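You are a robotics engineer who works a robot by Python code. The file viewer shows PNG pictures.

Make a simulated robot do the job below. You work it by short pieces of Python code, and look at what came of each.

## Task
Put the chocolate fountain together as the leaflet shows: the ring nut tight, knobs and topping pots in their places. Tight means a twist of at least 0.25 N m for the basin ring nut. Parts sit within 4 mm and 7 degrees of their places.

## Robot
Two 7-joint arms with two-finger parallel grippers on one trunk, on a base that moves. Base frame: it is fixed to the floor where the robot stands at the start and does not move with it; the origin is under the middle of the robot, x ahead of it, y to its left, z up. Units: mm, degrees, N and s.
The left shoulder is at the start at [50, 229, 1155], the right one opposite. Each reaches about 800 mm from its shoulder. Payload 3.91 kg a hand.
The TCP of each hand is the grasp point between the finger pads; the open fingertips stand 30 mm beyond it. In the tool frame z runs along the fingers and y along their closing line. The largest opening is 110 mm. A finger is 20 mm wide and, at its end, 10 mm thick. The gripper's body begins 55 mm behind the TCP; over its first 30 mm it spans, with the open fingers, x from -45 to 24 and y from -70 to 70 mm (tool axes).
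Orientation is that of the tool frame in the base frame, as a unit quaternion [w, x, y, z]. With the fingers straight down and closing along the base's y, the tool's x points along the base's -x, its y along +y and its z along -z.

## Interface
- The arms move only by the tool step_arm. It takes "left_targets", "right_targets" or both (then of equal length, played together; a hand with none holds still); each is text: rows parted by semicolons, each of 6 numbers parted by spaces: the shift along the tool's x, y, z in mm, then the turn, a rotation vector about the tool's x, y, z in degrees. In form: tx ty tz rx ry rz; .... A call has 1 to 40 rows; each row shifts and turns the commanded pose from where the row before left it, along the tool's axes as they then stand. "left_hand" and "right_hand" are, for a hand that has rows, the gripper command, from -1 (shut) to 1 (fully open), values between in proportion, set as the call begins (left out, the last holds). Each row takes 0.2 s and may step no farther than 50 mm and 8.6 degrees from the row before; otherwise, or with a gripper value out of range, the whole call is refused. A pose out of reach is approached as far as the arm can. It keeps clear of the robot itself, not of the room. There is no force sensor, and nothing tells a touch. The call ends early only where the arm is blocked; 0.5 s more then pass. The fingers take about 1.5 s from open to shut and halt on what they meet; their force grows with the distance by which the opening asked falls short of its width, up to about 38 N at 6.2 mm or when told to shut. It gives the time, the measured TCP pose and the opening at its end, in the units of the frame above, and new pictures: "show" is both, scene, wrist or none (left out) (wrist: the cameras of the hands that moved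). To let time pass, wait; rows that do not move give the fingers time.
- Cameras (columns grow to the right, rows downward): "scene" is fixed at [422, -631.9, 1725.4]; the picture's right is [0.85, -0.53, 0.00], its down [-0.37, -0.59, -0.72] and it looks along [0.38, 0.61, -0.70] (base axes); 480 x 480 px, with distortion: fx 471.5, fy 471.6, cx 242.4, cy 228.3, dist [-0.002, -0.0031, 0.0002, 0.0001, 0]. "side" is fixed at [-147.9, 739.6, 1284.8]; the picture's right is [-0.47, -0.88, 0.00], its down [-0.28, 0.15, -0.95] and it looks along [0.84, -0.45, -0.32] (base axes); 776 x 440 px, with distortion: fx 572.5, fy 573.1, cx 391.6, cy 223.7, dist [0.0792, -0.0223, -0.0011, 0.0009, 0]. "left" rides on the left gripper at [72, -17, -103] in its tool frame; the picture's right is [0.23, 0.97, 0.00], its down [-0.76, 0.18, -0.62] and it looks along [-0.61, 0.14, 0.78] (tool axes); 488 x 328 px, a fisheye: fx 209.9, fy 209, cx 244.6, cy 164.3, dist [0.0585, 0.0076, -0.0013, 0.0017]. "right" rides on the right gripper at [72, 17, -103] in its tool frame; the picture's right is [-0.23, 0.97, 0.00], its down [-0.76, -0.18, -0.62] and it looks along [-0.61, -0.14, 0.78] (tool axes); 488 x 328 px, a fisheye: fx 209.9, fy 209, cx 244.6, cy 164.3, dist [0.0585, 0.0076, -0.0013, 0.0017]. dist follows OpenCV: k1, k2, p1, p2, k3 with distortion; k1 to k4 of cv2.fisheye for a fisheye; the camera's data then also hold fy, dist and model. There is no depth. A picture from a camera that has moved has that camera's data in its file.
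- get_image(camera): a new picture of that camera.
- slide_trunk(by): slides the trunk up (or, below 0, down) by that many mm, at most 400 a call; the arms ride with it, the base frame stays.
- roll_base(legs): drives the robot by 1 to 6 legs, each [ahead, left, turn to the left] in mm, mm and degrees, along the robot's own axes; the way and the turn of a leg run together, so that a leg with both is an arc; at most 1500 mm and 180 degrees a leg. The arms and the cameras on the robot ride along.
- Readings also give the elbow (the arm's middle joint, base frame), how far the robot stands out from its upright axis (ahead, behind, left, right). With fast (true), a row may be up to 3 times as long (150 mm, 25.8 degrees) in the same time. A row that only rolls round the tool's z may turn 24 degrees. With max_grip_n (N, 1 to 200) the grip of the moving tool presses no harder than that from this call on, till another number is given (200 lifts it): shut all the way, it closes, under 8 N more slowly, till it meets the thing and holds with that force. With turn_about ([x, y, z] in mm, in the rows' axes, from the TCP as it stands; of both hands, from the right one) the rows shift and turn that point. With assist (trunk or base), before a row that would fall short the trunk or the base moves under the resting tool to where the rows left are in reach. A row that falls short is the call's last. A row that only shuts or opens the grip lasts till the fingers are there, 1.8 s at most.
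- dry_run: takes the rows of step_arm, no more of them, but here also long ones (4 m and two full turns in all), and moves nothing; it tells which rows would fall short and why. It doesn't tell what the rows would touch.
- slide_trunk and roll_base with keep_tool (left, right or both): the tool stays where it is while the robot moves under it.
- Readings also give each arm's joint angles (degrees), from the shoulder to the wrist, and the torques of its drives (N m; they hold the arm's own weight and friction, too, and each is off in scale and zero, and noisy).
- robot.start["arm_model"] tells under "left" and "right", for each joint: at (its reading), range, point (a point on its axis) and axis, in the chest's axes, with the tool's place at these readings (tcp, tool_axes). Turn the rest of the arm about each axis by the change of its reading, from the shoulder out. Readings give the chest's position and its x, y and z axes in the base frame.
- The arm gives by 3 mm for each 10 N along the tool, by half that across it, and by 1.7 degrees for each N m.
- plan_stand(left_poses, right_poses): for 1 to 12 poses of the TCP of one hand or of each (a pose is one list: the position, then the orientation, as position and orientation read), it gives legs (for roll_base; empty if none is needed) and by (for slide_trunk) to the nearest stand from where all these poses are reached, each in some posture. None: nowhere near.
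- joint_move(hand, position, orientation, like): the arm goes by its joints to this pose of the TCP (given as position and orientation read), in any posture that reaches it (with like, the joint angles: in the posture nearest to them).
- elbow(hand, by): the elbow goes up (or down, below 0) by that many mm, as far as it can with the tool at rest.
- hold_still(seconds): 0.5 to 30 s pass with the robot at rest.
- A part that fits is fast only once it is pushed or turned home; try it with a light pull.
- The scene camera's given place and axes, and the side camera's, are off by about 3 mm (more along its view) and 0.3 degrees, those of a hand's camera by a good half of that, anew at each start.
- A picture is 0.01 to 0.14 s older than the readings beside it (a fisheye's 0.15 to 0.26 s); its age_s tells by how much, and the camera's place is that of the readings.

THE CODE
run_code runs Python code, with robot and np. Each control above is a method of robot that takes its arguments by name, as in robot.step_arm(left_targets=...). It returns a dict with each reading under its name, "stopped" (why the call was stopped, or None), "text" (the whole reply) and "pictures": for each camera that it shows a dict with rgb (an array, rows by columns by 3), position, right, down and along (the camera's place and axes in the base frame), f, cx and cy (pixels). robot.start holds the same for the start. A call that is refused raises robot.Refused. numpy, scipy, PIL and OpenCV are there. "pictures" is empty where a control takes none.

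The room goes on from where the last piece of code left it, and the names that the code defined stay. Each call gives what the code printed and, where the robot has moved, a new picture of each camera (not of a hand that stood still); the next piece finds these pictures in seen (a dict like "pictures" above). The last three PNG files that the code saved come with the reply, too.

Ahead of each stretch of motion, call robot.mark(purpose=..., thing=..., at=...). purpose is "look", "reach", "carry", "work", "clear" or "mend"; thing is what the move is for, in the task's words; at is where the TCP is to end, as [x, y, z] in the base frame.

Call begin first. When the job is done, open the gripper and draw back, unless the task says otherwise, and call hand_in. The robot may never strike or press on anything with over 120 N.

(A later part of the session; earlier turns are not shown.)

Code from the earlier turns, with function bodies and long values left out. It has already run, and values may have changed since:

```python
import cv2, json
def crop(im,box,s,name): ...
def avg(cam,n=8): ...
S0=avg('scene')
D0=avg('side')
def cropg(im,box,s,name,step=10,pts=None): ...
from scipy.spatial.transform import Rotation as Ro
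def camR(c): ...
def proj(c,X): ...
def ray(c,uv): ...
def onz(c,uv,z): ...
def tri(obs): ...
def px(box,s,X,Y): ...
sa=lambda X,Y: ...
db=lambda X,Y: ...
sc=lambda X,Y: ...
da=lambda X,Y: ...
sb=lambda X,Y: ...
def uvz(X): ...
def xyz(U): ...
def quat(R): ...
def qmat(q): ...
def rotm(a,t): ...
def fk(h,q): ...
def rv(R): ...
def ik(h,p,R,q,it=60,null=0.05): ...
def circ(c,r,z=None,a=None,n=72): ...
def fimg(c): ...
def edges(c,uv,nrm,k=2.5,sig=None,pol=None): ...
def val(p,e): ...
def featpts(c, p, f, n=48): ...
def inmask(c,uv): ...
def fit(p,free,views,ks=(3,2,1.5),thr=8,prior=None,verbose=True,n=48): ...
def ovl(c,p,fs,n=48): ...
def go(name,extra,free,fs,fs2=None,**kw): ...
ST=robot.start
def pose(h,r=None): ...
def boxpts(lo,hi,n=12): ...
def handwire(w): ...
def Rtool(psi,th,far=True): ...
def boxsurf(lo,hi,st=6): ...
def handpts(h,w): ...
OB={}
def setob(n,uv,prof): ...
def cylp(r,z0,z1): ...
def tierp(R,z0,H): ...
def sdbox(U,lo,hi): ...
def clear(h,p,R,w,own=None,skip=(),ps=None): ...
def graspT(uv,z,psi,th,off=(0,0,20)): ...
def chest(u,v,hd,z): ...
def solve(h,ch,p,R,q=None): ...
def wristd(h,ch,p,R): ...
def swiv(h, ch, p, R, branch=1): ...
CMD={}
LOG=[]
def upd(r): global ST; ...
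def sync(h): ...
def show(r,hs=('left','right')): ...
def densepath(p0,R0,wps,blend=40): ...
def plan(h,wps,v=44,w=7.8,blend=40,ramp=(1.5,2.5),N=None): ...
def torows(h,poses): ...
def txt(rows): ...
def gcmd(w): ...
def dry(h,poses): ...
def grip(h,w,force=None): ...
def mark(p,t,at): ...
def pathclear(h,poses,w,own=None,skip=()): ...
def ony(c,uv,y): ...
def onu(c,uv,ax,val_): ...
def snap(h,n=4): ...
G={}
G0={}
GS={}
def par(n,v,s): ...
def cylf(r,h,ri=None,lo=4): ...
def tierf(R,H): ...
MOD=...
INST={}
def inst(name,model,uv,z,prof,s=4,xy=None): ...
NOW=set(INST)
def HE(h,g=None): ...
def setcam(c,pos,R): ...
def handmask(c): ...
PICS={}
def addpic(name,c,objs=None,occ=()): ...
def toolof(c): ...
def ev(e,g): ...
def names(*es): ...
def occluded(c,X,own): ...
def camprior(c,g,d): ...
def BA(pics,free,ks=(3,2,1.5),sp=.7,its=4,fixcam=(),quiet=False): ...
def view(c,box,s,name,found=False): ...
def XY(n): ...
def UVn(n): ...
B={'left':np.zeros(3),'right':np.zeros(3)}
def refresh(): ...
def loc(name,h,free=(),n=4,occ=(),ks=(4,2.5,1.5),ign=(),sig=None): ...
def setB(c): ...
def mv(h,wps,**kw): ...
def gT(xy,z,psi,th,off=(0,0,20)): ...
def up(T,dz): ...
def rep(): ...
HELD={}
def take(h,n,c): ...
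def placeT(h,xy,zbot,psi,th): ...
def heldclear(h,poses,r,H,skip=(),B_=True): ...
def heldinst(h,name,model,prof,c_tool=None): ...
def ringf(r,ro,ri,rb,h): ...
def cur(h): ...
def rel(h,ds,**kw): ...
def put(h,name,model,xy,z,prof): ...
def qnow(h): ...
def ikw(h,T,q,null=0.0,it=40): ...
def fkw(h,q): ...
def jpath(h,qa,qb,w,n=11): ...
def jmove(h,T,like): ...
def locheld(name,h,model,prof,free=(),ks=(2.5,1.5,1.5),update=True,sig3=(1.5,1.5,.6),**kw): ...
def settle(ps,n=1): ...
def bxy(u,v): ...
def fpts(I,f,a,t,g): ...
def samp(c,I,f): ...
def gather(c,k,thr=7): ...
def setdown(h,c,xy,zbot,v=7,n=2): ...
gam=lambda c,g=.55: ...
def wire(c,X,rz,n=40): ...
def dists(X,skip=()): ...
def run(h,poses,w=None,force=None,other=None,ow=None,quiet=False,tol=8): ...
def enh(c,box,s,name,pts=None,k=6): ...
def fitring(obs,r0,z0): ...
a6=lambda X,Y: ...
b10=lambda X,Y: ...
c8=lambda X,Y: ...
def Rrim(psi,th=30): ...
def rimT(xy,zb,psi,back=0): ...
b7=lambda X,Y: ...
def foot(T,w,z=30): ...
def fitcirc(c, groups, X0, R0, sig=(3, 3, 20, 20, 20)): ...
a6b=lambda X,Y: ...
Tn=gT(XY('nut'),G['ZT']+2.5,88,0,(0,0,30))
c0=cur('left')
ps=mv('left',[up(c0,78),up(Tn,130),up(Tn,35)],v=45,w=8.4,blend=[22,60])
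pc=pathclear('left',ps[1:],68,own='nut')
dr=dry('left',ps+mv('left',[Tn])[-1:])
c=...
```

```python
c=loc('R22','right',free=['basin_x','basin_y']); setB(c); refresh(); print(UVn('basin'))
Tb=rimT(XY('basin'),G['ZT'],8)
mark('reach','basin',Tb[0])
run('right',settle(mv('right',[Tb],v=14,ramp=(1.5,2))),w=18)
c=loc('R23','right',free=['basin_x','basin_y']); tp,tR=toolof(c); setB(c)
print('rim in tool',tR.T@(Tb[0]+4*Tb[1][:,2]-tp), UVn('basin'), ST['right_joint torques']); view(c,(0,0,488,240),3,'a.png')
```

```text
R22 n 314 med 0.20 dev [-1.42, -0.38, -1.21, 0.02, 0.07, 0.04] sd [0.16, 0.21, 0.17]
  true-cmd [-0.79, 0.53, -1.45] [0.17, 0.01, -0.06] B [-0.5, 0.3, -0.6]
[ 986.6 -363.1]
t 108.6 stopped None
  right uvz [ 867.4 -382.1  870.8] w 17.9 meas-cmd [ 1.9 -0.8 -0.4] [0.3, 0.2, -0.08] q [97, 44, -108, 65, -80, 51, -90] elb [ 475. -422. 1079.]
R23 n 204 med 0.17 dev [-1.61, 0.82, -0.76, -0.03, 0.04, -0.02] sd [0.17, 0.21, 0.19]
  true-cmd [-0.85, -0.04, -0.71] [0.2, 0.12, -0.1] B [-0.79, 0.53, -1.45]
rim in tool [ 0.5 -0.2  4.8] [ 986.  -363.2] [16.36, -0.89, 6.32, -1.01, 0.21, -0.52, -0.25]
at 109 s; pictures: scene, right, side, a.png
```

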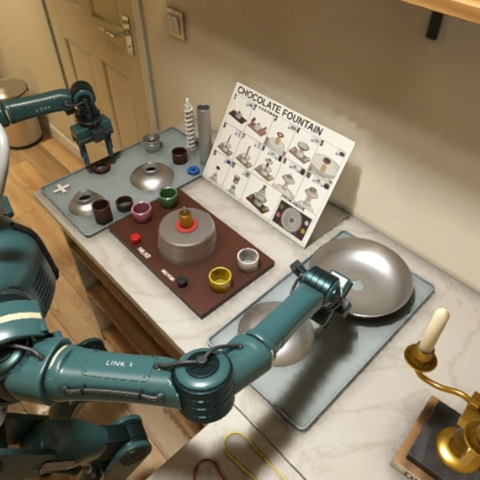

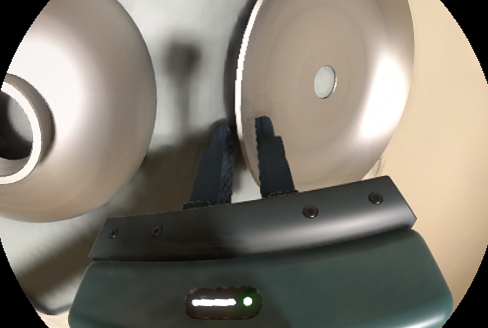

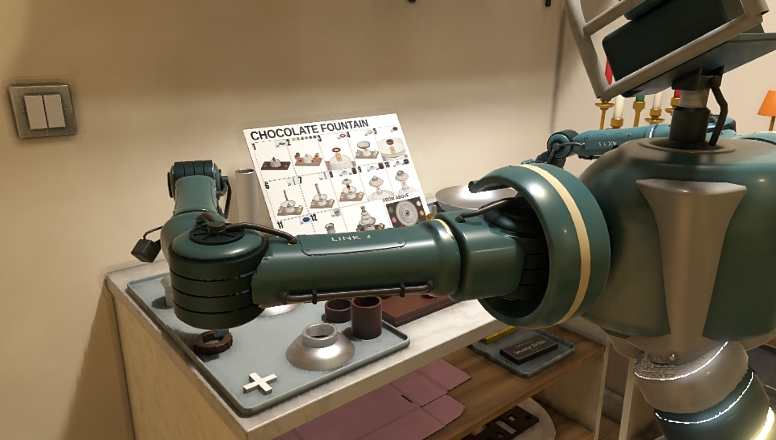

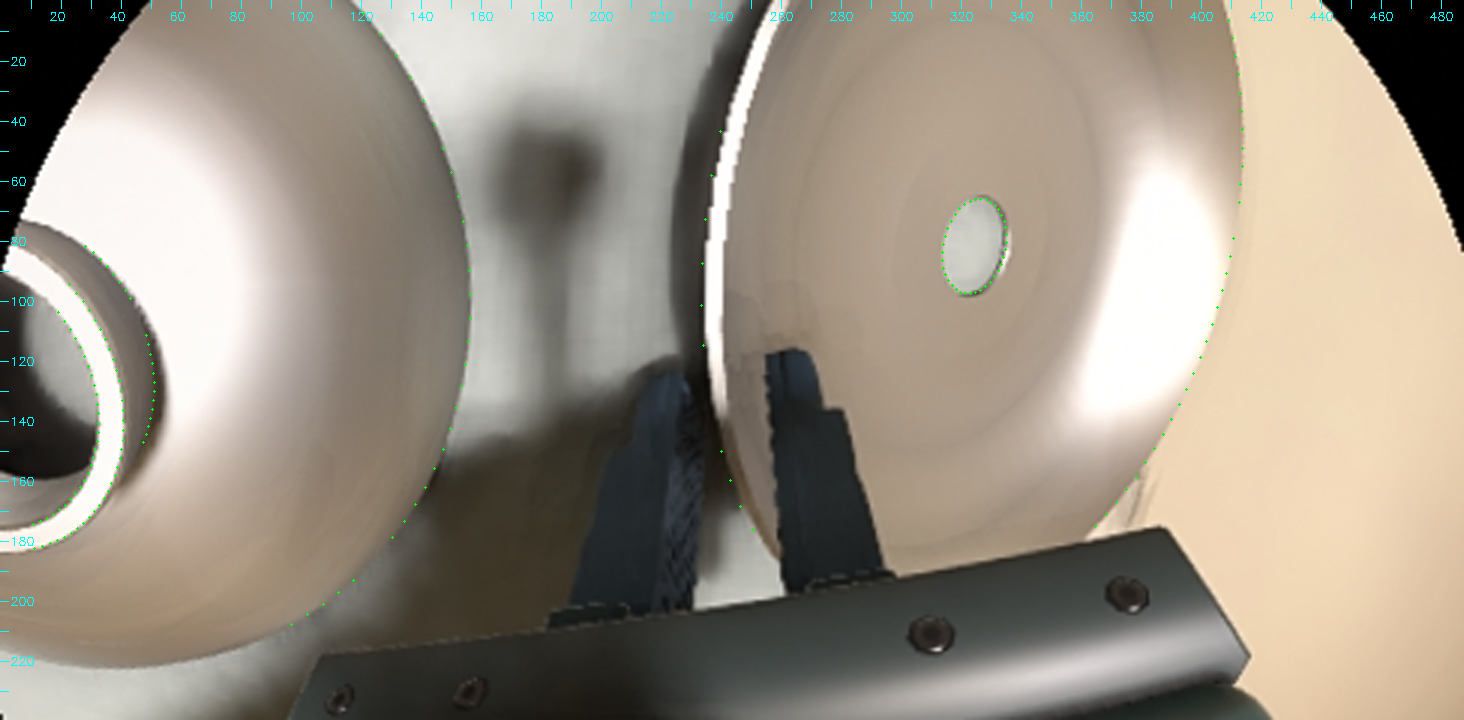

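```python
_fpts2=fpts
def fpts(I,f,a,t,g):
    X=_fpts2(I,f,a,t,g)
    if 'tx' in I:
        o=np.array([ev(I['x'],g),ev(I['y'],g),ev(I['z'],g)]); X=(X-o)@Ro.from_rotvec(np.radians([g[I['tx']],g[I['ty']],0])).as_matrix().T+o
    return X
_names=names
def names(*es):
    o=_names(*es)
    for e in es:
        if e.endswith('_x') and e[:-2]+'_tx' in G: o+=[e[:-2]+'_tx',e[:-2]+'_ty']
    return o
par('tb',2,.7);par('Rbi',119,1.5)
MOD['basin']=[('all','Rbas','hbas'),('near','rbh','tb'),('far','rbh','0'),('near','Rbi','hbas')]
BA(['R23','R22','R21','R7','R9','S0','D0','R5','R6'],['Rbas','hbas','rbh','tb','Rbi','basin_x','basin_y','tierL_x','tierL_y'],ks=(2.5,1.5),quiet=True); print({k:round(G[k],2) for k in('Rbas','hbas','rbh','tb','Rbi')},UVn('basin'))
def locheld5(name,h,model,prof,free=(),ks=(4,2.5,1.5),update=True,sig=(2,2,2,1.5,1.5),**kw):
    p=cur(h)[0]+cur(h)[1]@HELD[h]['o']
    c=loc(name,h,free=free,occ=[(p[0],p[1],r+2,p[2]+a,p[2]+b+2) for r,a,b in prof],**kw); c['occ']=[]
    return fitheld5(c,model,prof,ks,update,sig)
def fitheld5(c,model,prof,ks=(4,2.5,1.5),update=True,sig=(2,2,2,1.5,1.5)):
    h=c['h'];name=c['name']
    tp,tR=toolof(c); p=tp+tR@HELD[h]['o']; ax=tR@HELD[h]['ax']; hn='H'+name; ks_=[hn+a for a in('_x','_y','_z','_tx','_ty')]
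    for k,v,s in zip(ks_,[*p,-np.degrees(ax[1]),np.degrees(ax[0])],sig): par(k,v,s)
    INST[hn]=dict(m=model,x=ks_[0],y=ks_[1],z=ks_[2],tx=ks_[3],ty=ks_[4],prof=prof); c['objs'].add(hn)
    sd=BA([name],ks_,ks=ks,fixcam=[name],quiet=True)
    X=np.array([G[k] for k in ks_[:3]]); o=tR.T@(X-tp); ax=Ro.from_rotvec(np.radians([G[ks_[3]],G[ks_[4]],0])).apply([0,0,1.])
    print('  held at uvz',uvz(X).round(2).tolist(),'lean uv deg',np.degrees(uvz(ax)[:2]).round(2).tolist(),'in tool',o.round(2).tolist(),'was',HELD[h]['o'].round(2).tolist(),'sd',np.round(list(sd.values()),2).tolist())
    c['heldX']=X;c['heldo']=o;c['heldax']=ax
    if update: HELD[h]['o']=o;HELD[h]['ax']=tR.T@ax
    return c
c=PICS['R23']; take('right','basin',c); basp=[(122,0,44)]
grip('right',0,force=200); print(ST['right_joint torques'])
c=locheld5('R24','right','basin',basp); view(c,(0,0,488,240),3,'a.png')
mark('carry','basin',rimT(XY('post'),906,22)[0])
run('right',settle(rel('right',[[0,0,25]],v=12,ramp=(1.5,1.5)),1)); print(ST['right_joint torques'])
c=locheld5('R25','right','basin',basp,ks=(7,4,2.5,1.5),sig=(3,3,6,3,3)); view(c,(0,0,488,240),3,'b.png')
```

```text
{'Rbas': np.float64(122.01), 'hbas': np.float64(43.66), 'rbh': np.float64(16.21), 'tb': np.float64(0.81), 'Rbi': np.float64(118.93)} [ 987.2 -363.9]
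held offset [  0.   82.8 103. ]
t 109.2 stopped None
  right uvz [ 867.5 -381.7  870.9] w 2.5 meas-cmd [ 2.  -0.4 -0.3] [0.03, 0.26, -0.07] q [97, 44, -108, 65, -80, 51, -90] elb [ 478. -418. 1077.]
[16.9, -0.69, 5.61, -1.44, 0.16, -0.32, -0.01]
R24 n 121 med 0.12 dev [-0.64, 0.03, -1.0, -0.01, -0.0, 0.01] sd [0.24, 0.22, 0.19]
  true-cmd [0.64, -0.16, -1.64] [0.04, 0.25, -0.01] B [-0.85, -0.04, -0.71]
  held at uvz [987.26, -364.28, 822.09] lean uv deg [-0.55, -0.24] in tool [-0.17, 82.43, 101.91] was [0.02, 82.84, 103.01] sd [0.98, 0.22, 0.81, 0.18, 0.33]
t 110.5 stopped None
  right uvz [ 866.6 -382.   895. ] w 2.4 meas-cmd [ 1.2 -0.9 -1.2] [-0.06, 0.32, -0.09] q [100, 44, -107, 66, -80, 54, -89] elb [ 475. -421. 1089.]
[20.02, -1.5, 8.0, -1.7, 0.12, -1.28, -0.25]
R25 n 156 med 0.19 dev [-1.67, 0.32, -1.5, 0.01, 0.02, 0.01] sd [0.26, 0.24, 0.25]
  true-cmd [-0.6, -0.25, -2.41] [-0.0, 0.33, -0.13] B [-0.85, -0.04, -0.71]
  held at uvz [985.14, -368.51, 848.53] lean uv deg [-1.69, -1.69] in tool [-4.14, 82.41, 99.1] was [-0.17, 82.43, 101.91] sd [1.21, 0.31, 0.98, 0.2, 0.41]
at 111 s; pictures: scene, right, side, a.png, b.png
```

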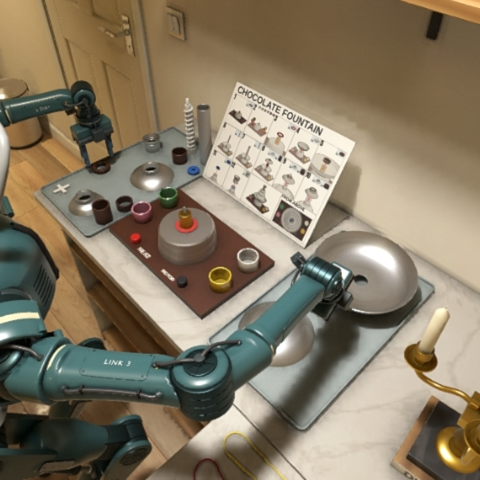

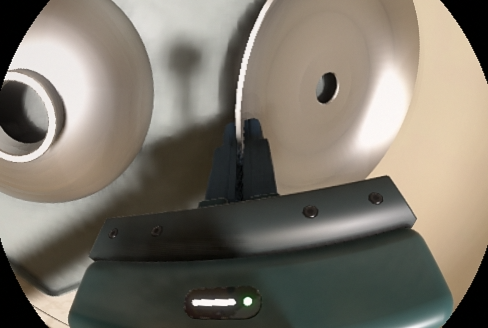

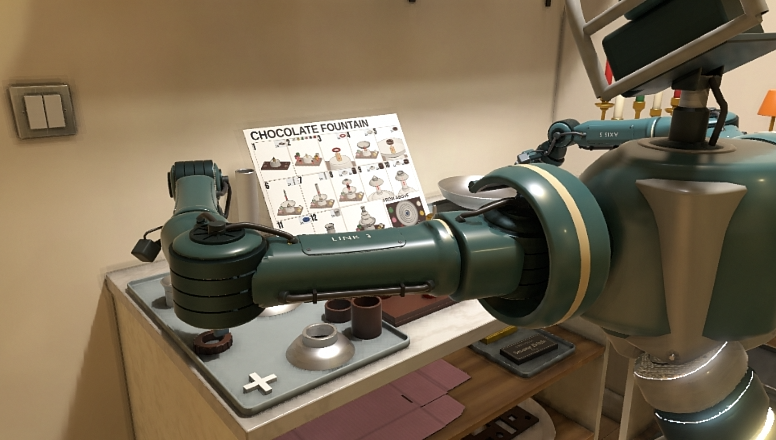

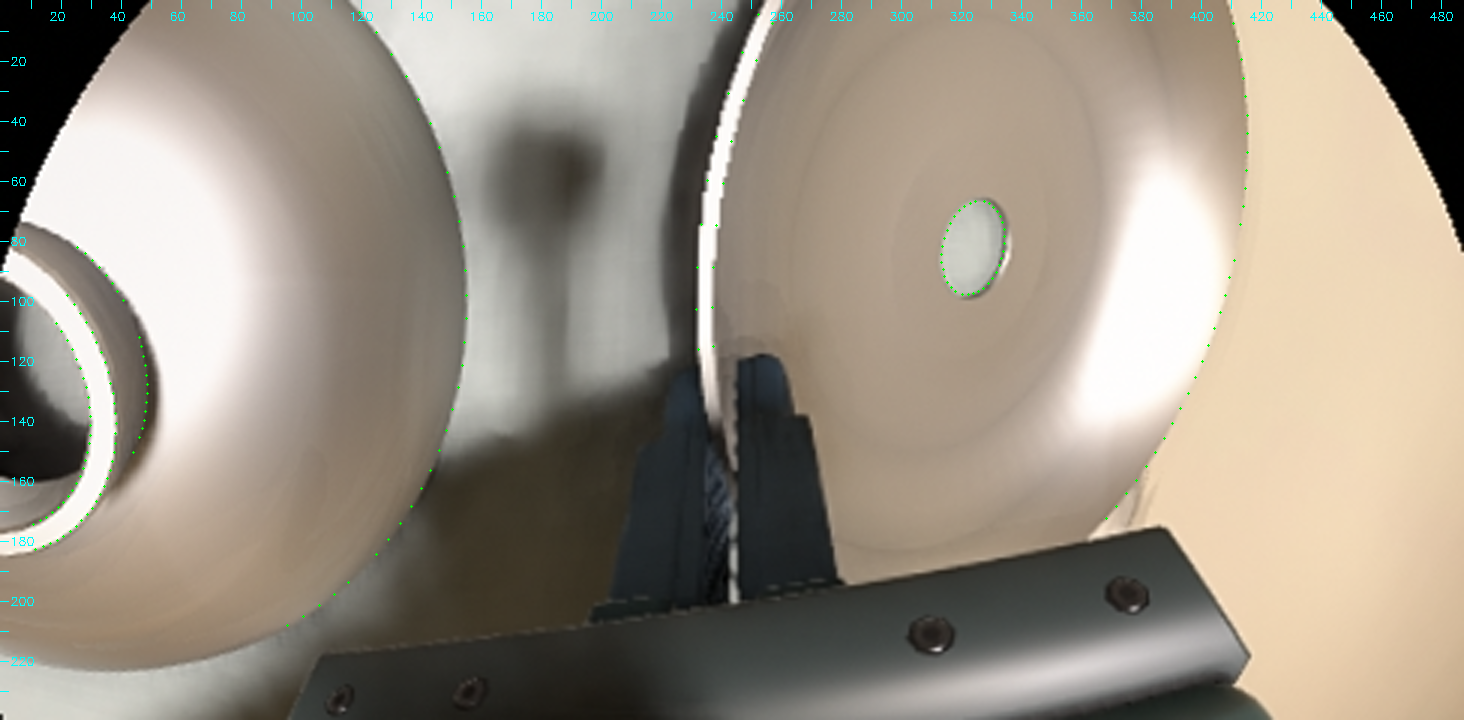

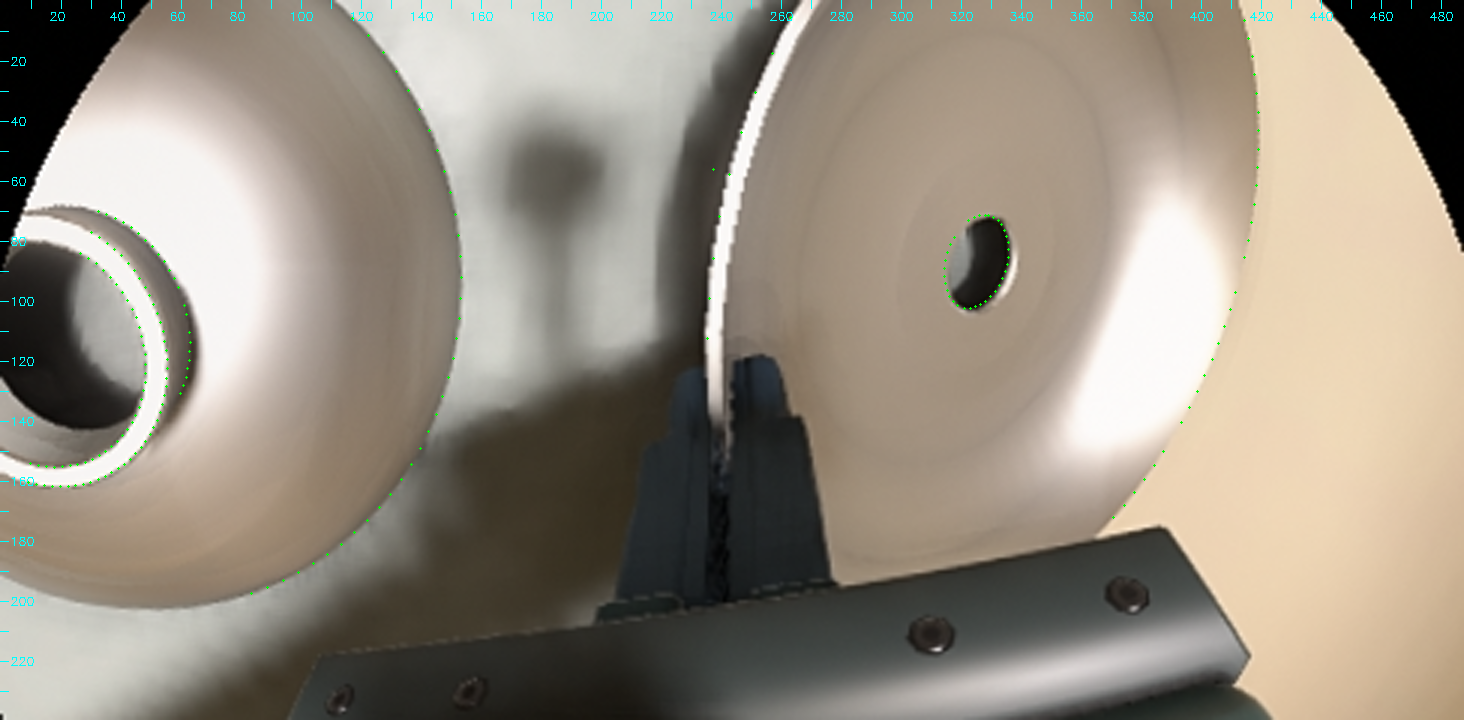

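```python
def armmask(c,pad=4):
    m=np.zeros(c['rgb'].shape[:2],np.uint8)
    for h in('left','right'):
        p,R=pose(h); w=ST[h+'_grip_width']; _,_,ps=fkw(h,qnow(h))
        if ps is None: continue
        hulls=[boxpts(lo,hi)@R.T+p for lo,hi in [([-10,w/2,-55],[10,w/2+14,30]),([-10,-w/2-14,-55],[10,-w/2,30]),([-24,-64,-108],[24,64,-55]),([-45,-35,-110],[-24,35,-68]),([20,-30,-140],[92,30,-85]),([-45,-45,-235],[45,45,-105])]]
        sph=np.random.RandomState(0).randn(60,3); sph/=np.linalg.norm(sph,axis=1)[:,None]
        hulls+=[np.r_[ps[5]+48*sph,ps[3]+66*sph],np.r_[ps[3]+66*sph,ps[1]+75*sph],ps[1]+100*sph]
        for X in hulls:
            X=X[(X-c['position'])@c['along']>50]
            if len(X)>3: cv2.fillConvexPoly(m,cv2.convexHull(np.clip(np.round(proj(c,X)),-3000,3000).astype(np.int32)),1)
    return cv2.dilate(m,np.ones((pad,pad),np.uint8))>0
def fixedpic(name,cam,objs,n=6):
    c=avg(cam,n); ref=S0 if cam=='scene' else D0; c['nom']=ref['nom']; setcam(c,ref['position'],camR(ref)); c['mask']=armmask(c); addpic(name,c,objs=objs); return c
def refit(c,cams,keys=('_x','_y','_z','_tx','_ty'),ks=(2.5,1.5,1.5),update=True):
    hn='H'+c['name']; h=c['h']; ex=[fixedpic(cam[:2]+c['name'],cam,set(NOW)|{hn}) for cam in cams]; nm=[c['name']]+[e['name'] for e in ex]
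    kk=[hn+a for a in keys if hn+a in G]; sd=BA(nm,kk,ks=ks,fixcam=nm,quiet=True); tp,tR=toolof(c)
    X=np.array([G[hn+a] for a in('_x','_y','_z')]); ax=Ro.from_rotvec(np.radians([G.get(hn+'_tx',0),G.get(hn+'_ty',0),0])).apply([0,0,1.])
    c['heldX']=X;c['heldax']=ax;c['heldo']=tR.T@(X-tp)
    print('  refit uvz',uvz(X).round(2).tolist(),'lean',np.degrees(uvz(ax)[:2]).round(2).tolist(),'in tool',c['heldo'].round(2).tolist(),'sd',np.round(list(sd.values()),2).tolist())
    if update: HELD[h]['o']=c['heldo'];HELD[h]['ax']=tR.T@ax
    for e in ex: PICS.pop(e['name'])
    return ex
ex=refit(c,['scene','side'])
view(ex[0],(290,215,430,335),8,'a.png'); view(ex[1],(420,160,540,230),8,'b.png')
def level(h,R):
    a=R@HELD[h]['ax']; k=np.cross(a,[0,0,1.]); return Ro.from_rotvec(k/np.linalg.norm(k)*np.arcsin(np.linalg.norm(k))).as_matrix()@R if np.linalg.norm(k)>1e-6 else R
def holdT(h,xy,z,R): return np.array([xy[0],xy[1],z])-R@HELD[h]['o'],R
setB(c)
Rl=level('right',Rrim(24)); Rl0=level('right',Rrim(8))
T=holdT('right',XY('post'),G['zpost']+8,Rl)
ps=mv('right',[holdT('right',xyz([955,-360,0]),935,Rl0),holdT('right',xyz([850,-230,0]),990,level('right',Rrim(14))),up(T,38),T],v=36,blend=[40,80,18],ramp=(2,3))
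def basinclear(poses):
    pts=np.concatenate([circ([0,0,z],r,n=48) for r,z in[(20,0),(45,0),(76,0),(92,8),(107,17),(122,44)]]); o=[]
    for i,(p,R) in enumerate(poses):
        d=dists(pts+p+B['right']+R@HELD['right']['o']); o.append(min((round(float(v.min()),1),k) for k,v in d.items()))
    return o
print(len(ps),pathclear('right',ps,4),basinclear(ps),dry('right',ps+mv('right',[up(T,-48)])[-1:]))
```

```text
refit uvz [986.79, -369.36, 847.25] lean [-2.34, -1.69] in tool [-5.21, 83.1, 100.97] sd [0.54, 0.23, 0.45, 0.15, 0.18]
18 (61.1, 'fin-tierL', 0) [(31.4, 'tray'), (47.3, 'wall'), (52.9, 'leaflet'), (55.2, 'leaflet'), (52.3, 'leaflet'), (59.4, 'leaflet'), (73.6, 'leaflet'), (94.4, 'leaflet'), (112.2, 'leaflet'), (100.9, 'post'), (70.3, 'post'), (46.1, 'post'), (28.4, 'post'), (26.2, 'post'), (25.0, 'post'), (16.5, 'post'), (13.4, 'post'), (8.7, 'post')] every row is in reach
at 111 s; pictures: scene, side, a.png, b.png
```

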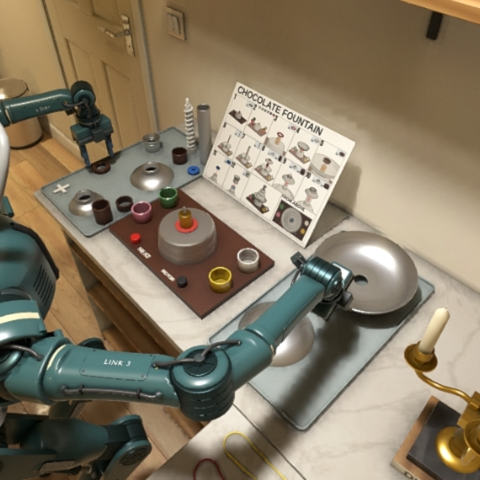

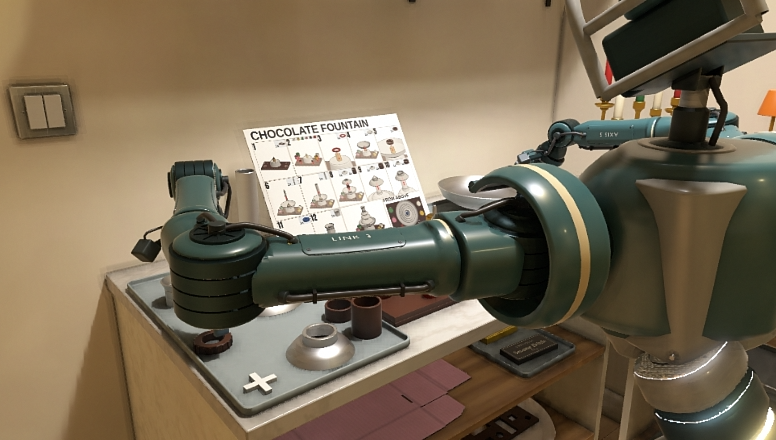

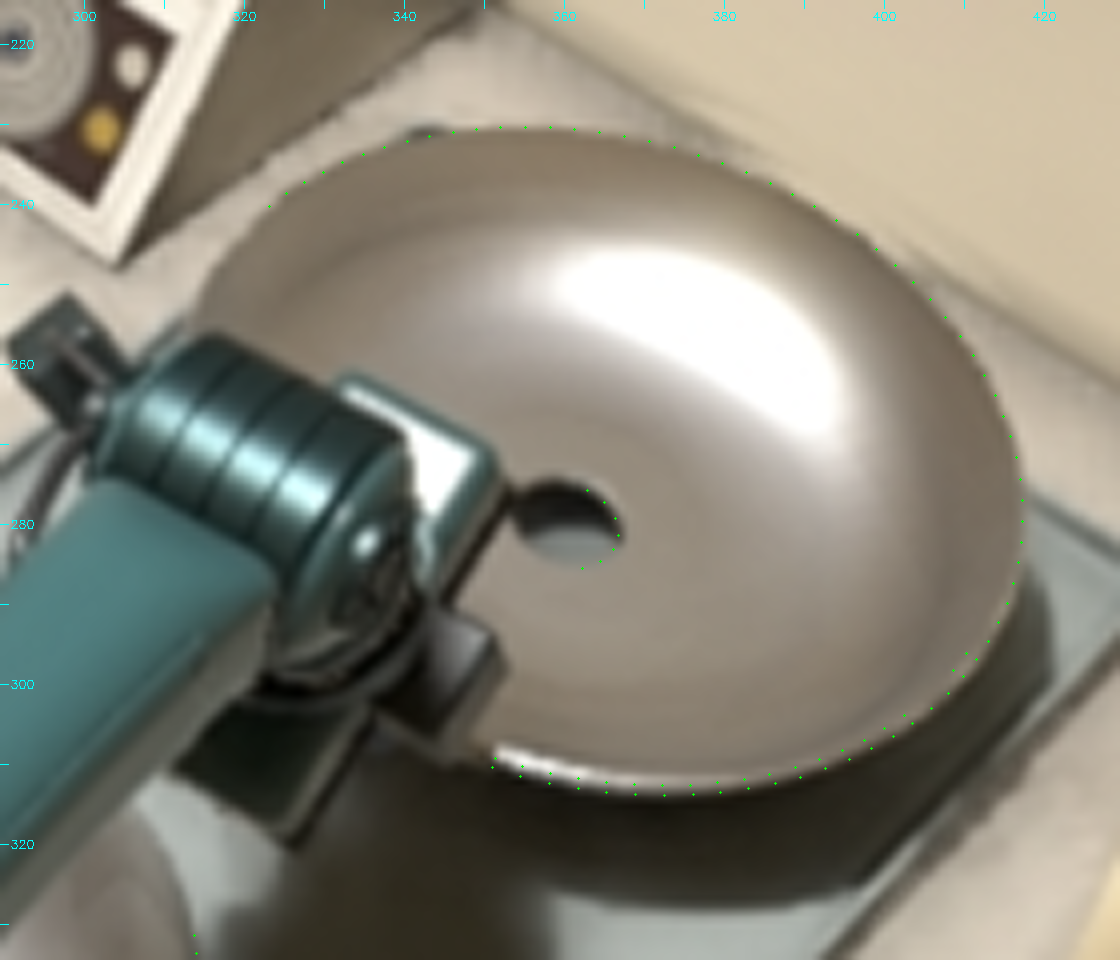

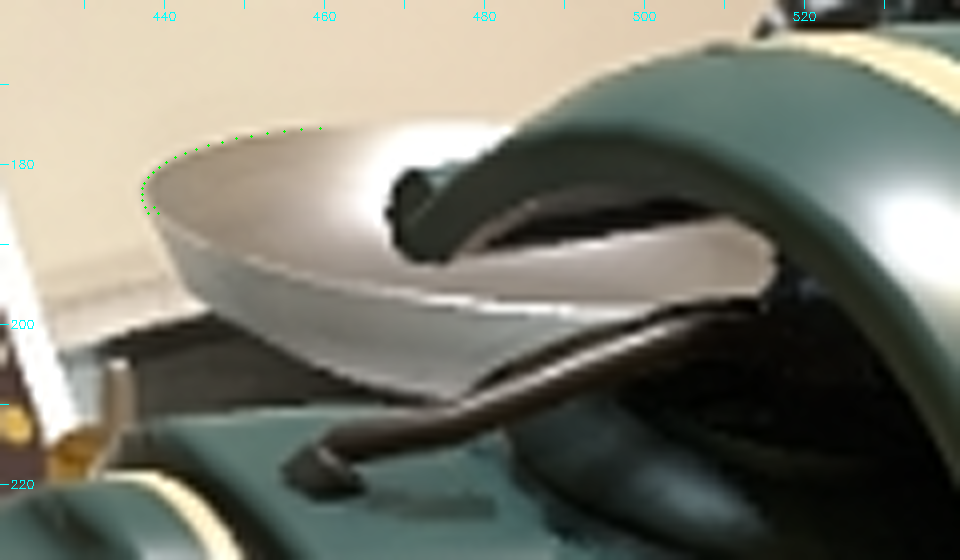

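```python
def handpts(h,w):
    fin=np.concatenate([boxsurf([-10,w/2,8],[10,w/2+10,30],5),boxsurf([-10,w/2,-55],[10,w/2+15,8],7)])
    fin=np.concatenate([fin,fin*[1,-1,1]])
    cy=19 if h=='right' else -19
    body=np.concatenate([boxsurf([-24,-max(63,w/2+16),-108],[24,max(63,w/2+16),-55],9),boxsurf([-45,-35,-110],[-24,35,-68],9),boxsurf([58,cy-22,-140],[106,cy+22,-92],8)]+[circ([0,0,z],45,n=16) for z in range(-240,-105,20)])
    return fin,body
sn=avg('side',4); setcam(sn,D0['position'],camR(D0)); p,R=pose('left')
cropg(sn['rgb'],(115,190,215,290),10,'c.png',pts=[proj(sn,boxpts([58,-41,-140],[106,3,-92])@R.T+p)])
run('right',settle(ps,2))
c=locheld5('R26','right','basin',basp,ks=(4,2.5,1.5),sig=(2,2,2,1,1)); ex=refit(c,['scene','side']); print('post-held',XY('post')-c['heldX'][:2])
view(c,(0,0,488,240),3,'a.png'); cropg(gam(c,.8),(295,55,360,125),14,'b.png',pts=wire(c,np.r_[XY('post'),0],[(G['rpt'],G['zpost']),(G['rsh'],G['zsh']-3)])+[proj(c,circ(c['heldX'],16.2,n=60))])
```

```text
t 114.6 stopped None
  right uvz [ 658.6  -23.6 1004.6] w 2.4 meas-cmd [ 1.3  2.  -2.7] [-0.24, 0.1, -0.38] q [126, 26, -101, 120, -84, 66, -30] elb [ 493. -340. 1219.]
R26 n 26 med 0.10 dev [-0.79, -0.25, -0.07, -0.02, 0.04, -0.02] sd [0.52, 0.53, 0.65]
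  true-cmd [0.77, 1.94, -2.09] [-0.23, 0.12, -0.42] B [-0.6, -0.25, -2.41]
  held at uvz [770.13, 18.89, 953.04] lean uv deg [0.21, 0.05] in tool [-4.72, 83.06, 100.8] was [-5.21, 83.1, 100.97] sd [0.97, 0.33, 0.83, 0.25, 0.33]
  refit uvz [769.61, 18.64, 953.4] lean [0.44, 0.19] in tool [-4.74, 82.71, 100.22] sd [0.43, 0.27, 0.38, 0.14, 0.16]
post-held [-0.9 -1.2]
at 115 s; pictures: scene, right, side, c.png, a.png, b.png
```

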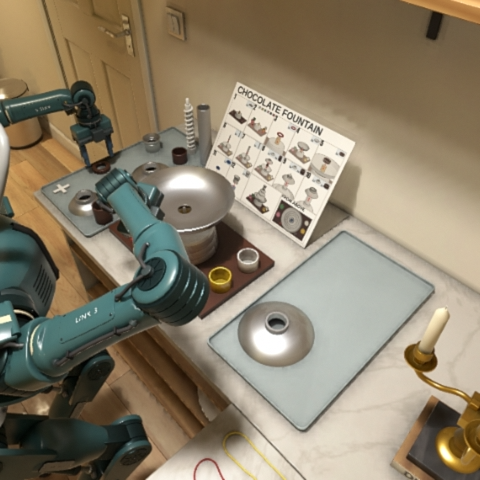

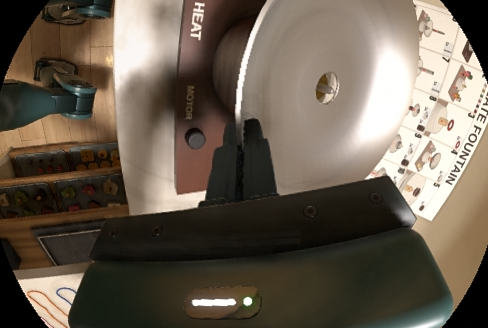

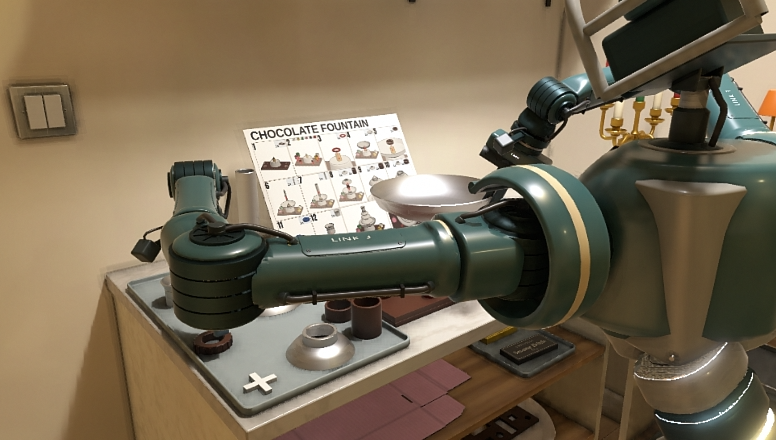

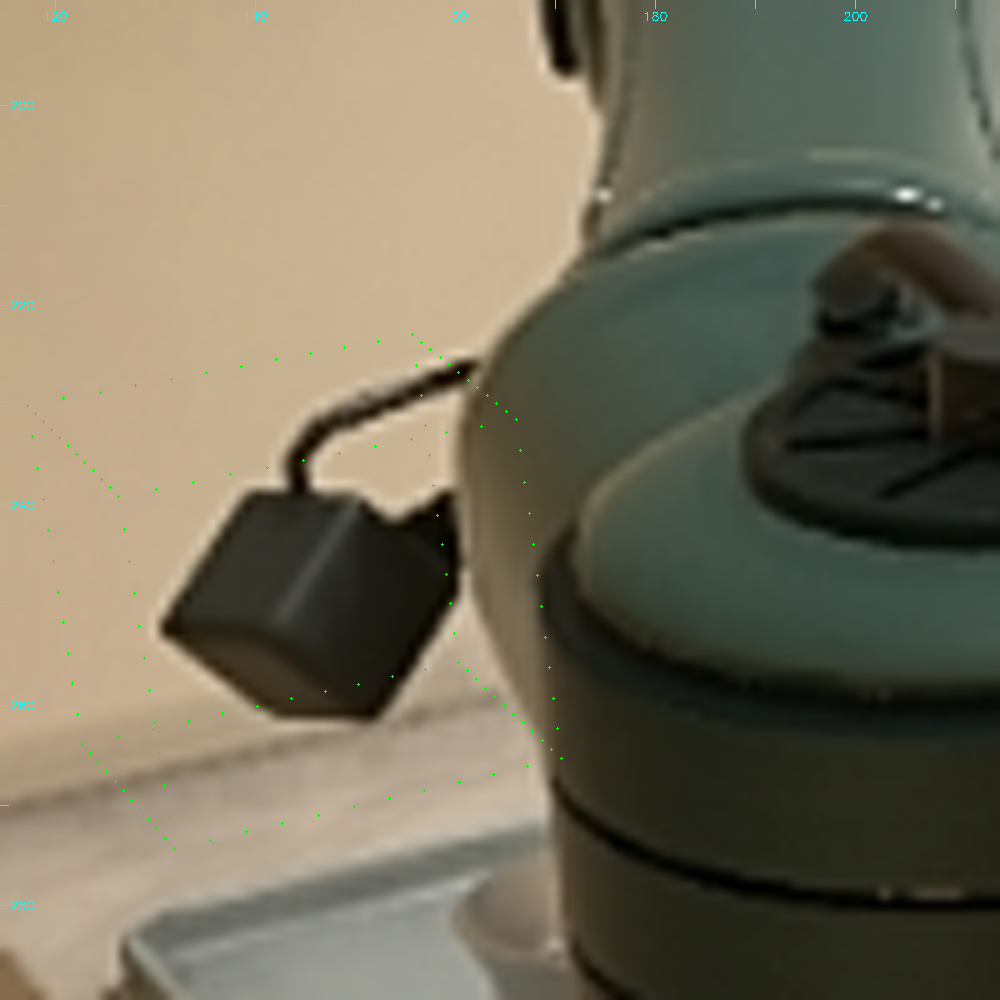

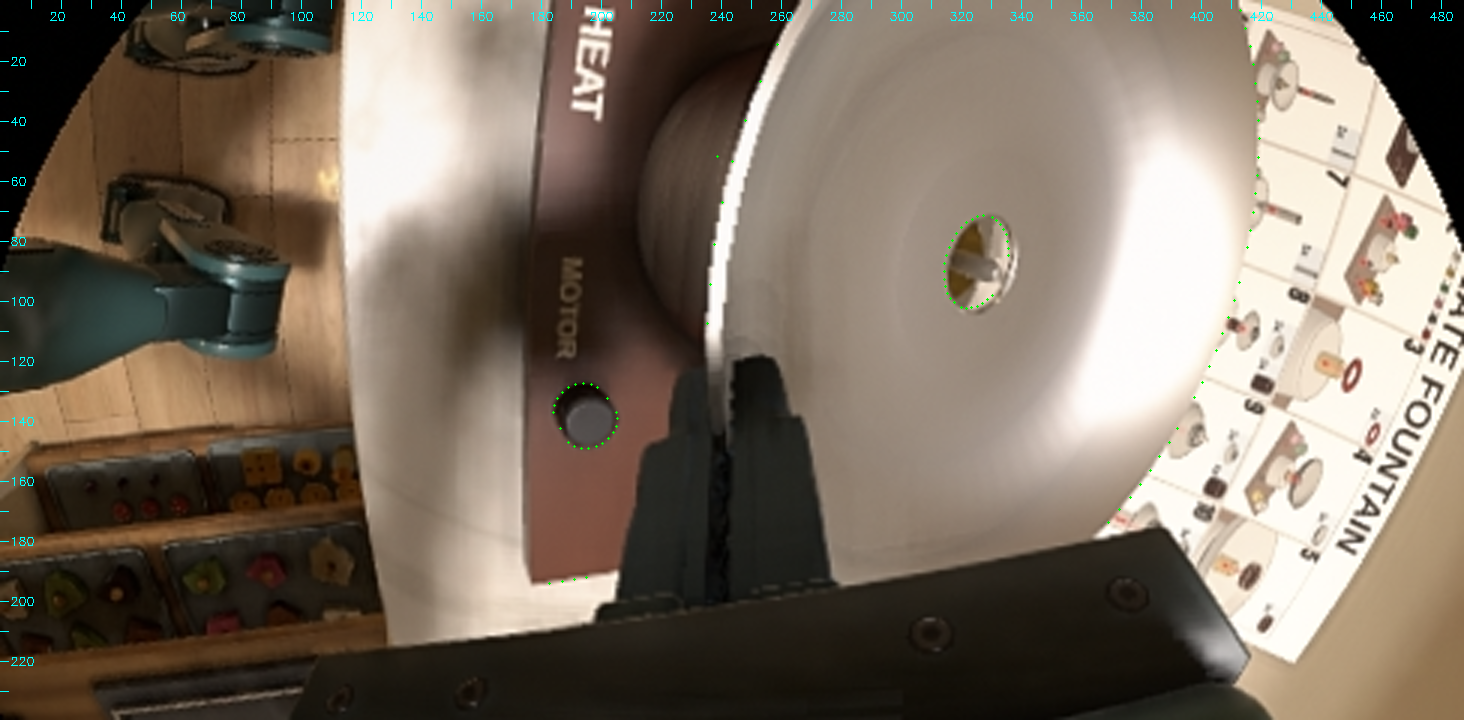

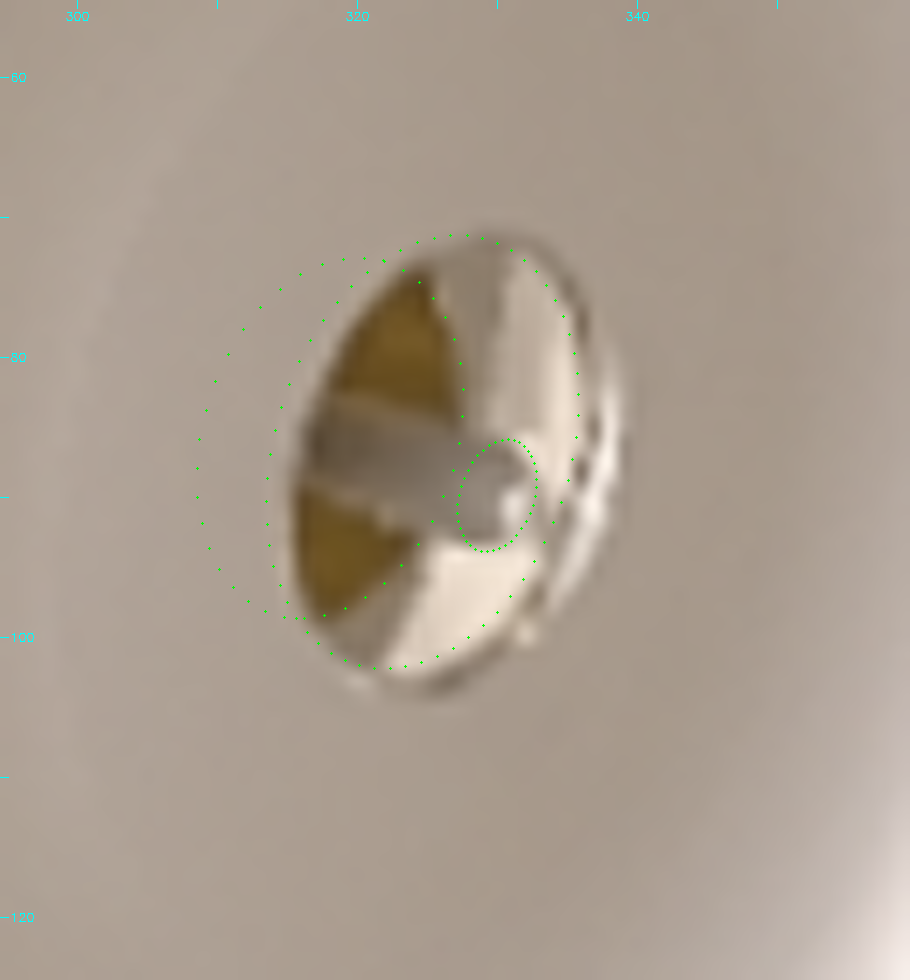

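```python
G['tb']=G0['tb']=2.6;GS['tb']=.3; MOD['basin']=[('all','Rbas','hbas'),('near','rbh','tb'),('far','rbh','0'),('near','Rbi','hbas')]
ex=refit(c,['scene','side']); print('post-held',XY('post')-c['heldX'][:2]); setB(c)
view(ex[0],(130,155,245,240),10,'a.png')
setdown('right',c,XY('post'),G['zpost']-8,v=6,n=1); print(ST['right_joint torques'],LOG[-2][2]['right_joint torques'])
c=locheld5('R27','right','basin',basp,ks=(3,2,1.5),sig=(1,1,1,.7,.7)); ex=refit(c,['scene','side']); print('post-held',XY('post')-c['heldX'][:2])
cropg(gam(c,.8),(295,55,360,125),14,'b.png',pts=wire(c,np.r_[XY('post'),0],[(G['rpt'],G['zpost']),(G['rsh'],G['zsh']-3)])+[proj(c,circ(c['heldX']+[0,0,2.6],16.3,n=60))])
```

```text
refit uvz [769.55, 18.53, 953.31] lean [0.44, 0.18] in tool [-4.82, 82.58, 100.26] sd [0.42, 0.24, 0.38, 0.14, 0.16]
post-held [-0.9 -1.1]
down [-0.9 -1.1] -16.2 (67.8, 'fin-post', 4)
t 115.9 stopped None
  right uvz [657.2 -24.9 990.8] w 2.4 meas-cmd [ 1.   1.5 -0.3] [-0.26, 0.08, -0.28] q [124, 27, -102, 122, -87, 64, -28] elb [ 495. -340. 1211.]
[13.5, 0.89, 7.18, -3.76, -0.9, -0.45, -0.23] [13.4, 0.9, 7.07, -3.99, -0.87, -0.5, -0.25]
R27 n 23 med 0.13 dev [-0.76, -0.12, -0.17, -0.01, 0.04, -0.01] sd [0.52, 0.52, 0.66]
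  true-cmd [-0.18, 1.46, -0.48] [-0.25, 0.05, -0.26] B [0.77, 1.94, -2.09]
  held at uvz [767.15, 17.43, 938.86] lean uv deg [0.46, 0.12] in tool [-4.89, 82.35, 100.04] was [-4.82, 82.58, 100.26] sd [0.63, 0.37, 0.55, 0.2, 0.21]
  refit uvz [767.56, 16.58, 938.3] lean [0.33, -0.02] in tool [-5.81, 82.11, 100.58] sd [0.42, 0.35, 0.4, 0.14, 0.16]
post-held [0.7 1.2]
at 116 s; pictures: scene, right, side, a.png, b.png
```

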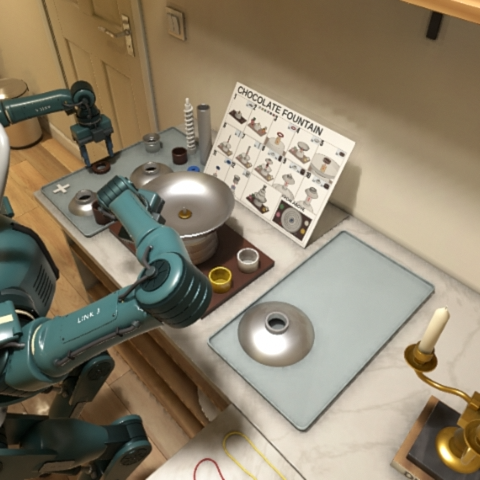

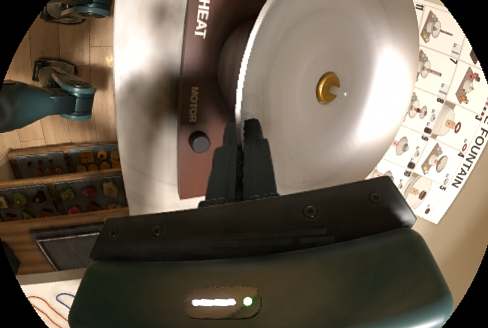

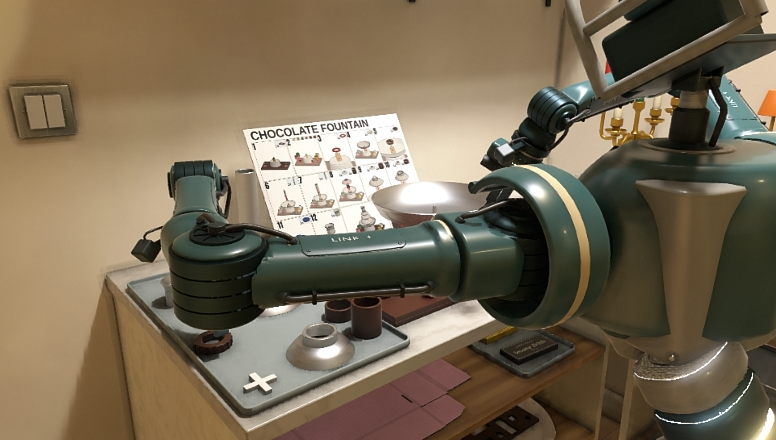

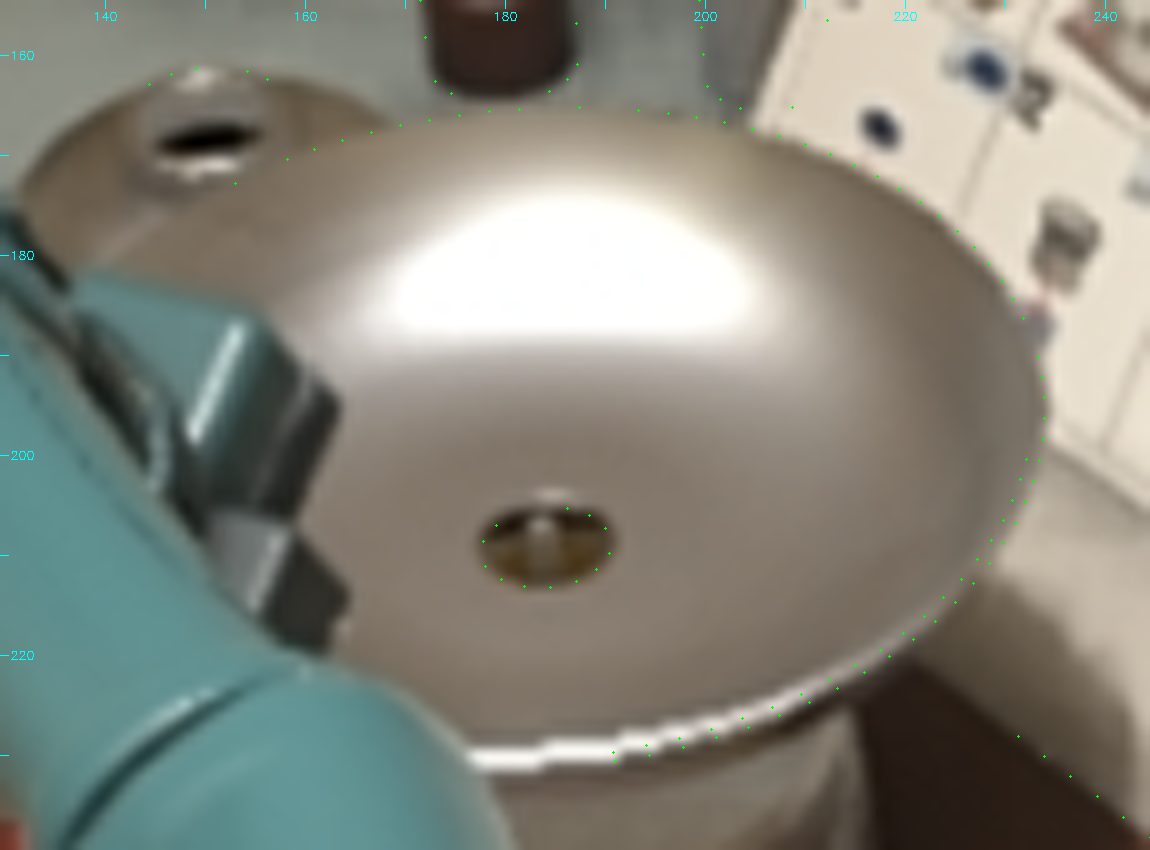

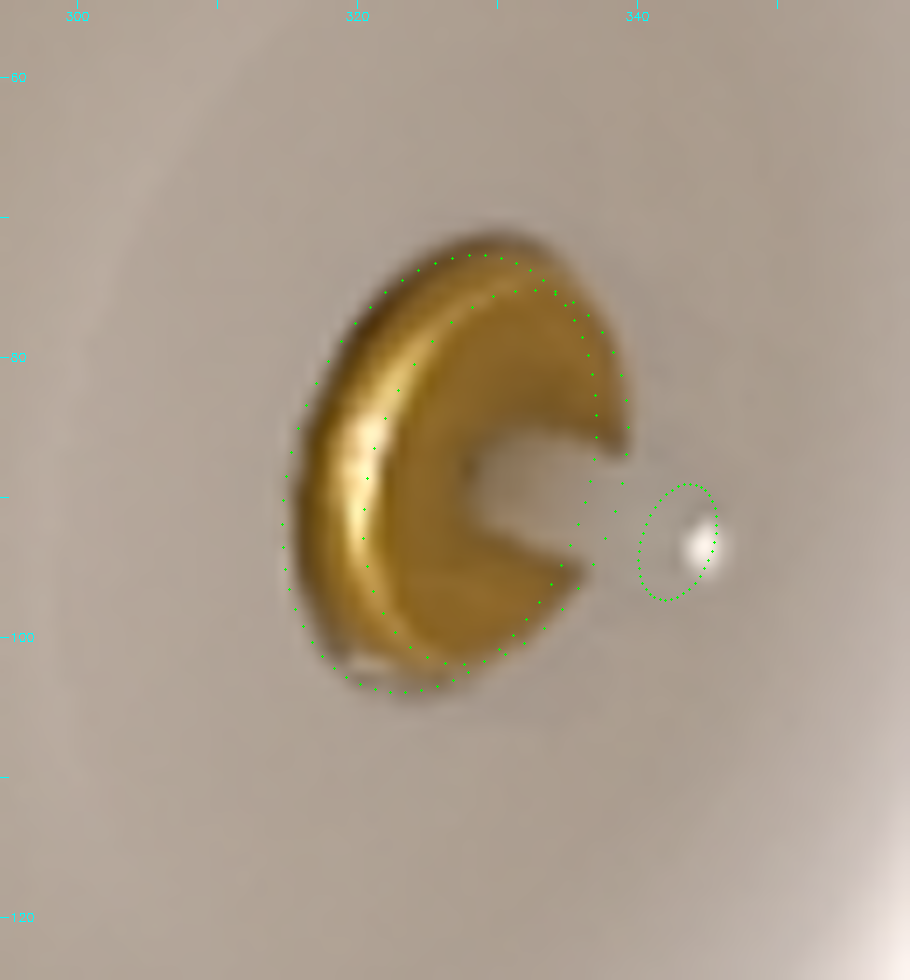

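```python
run('right',settle(rel('right',[[.4,.6,-33.8]],v=9,ramp=(1.5,2.5)),1)); print(ST['right_joint torques'])
c=locheld5('R28','right','basin',basp,ks=(3,2,1.5),sig=(1,1,1.5,1,1)); ex=refit(c,['scene','side']); print('post-held',XY('post')-c['heldX'][:2], c['heldX'][2]-G['zhou'])
view(c,(0,0,488,240),3,'a.png')
```

```text
t 117.5 stopped None
  right uvz [656.7 -25.7 957.6] w 2.4 meas-cmd [0.3 0.1 0.3] [0.34, -0.51, -0.18] q [121, 26, -106, 125, -94, 61, -24] elb [ 504. -341. 1201.]
[12.04, 1.23, 5.71, -3.33, -0.86, -0.22, -0.11]
R28 n 29 med 0.29 dev [-0.29, -0.29, 0.18, -0.02, 0.01, 0.0] sd [0.46, 0.43, 0.63]
  true-cmd [-0.45, 0.1, 0.54] [0.3, -0.53, -0.11] B [0.77, 1.94, -2.09]
  held at uvz [767.99, 17.11, 907.81] lean uv deg [-0.48, -0.46] in tool [-5.25, 82.61, 100.09] was [-5.81, 82.11, 100.58] sd [0.74, 0.42, 0.64, 0.23, 0.25]
  refit uvz [768.4, 16.96, 907.46] lean [-0.63, -0.61] in tool [-5.53, 82.72, 100.55] sd [0.46, 0.42, 0.44, 0.15, 0.18]
post-held [-0.   0.7] 4.434369495130682
at 117 s; pictures: scene, right, side, a.png
```

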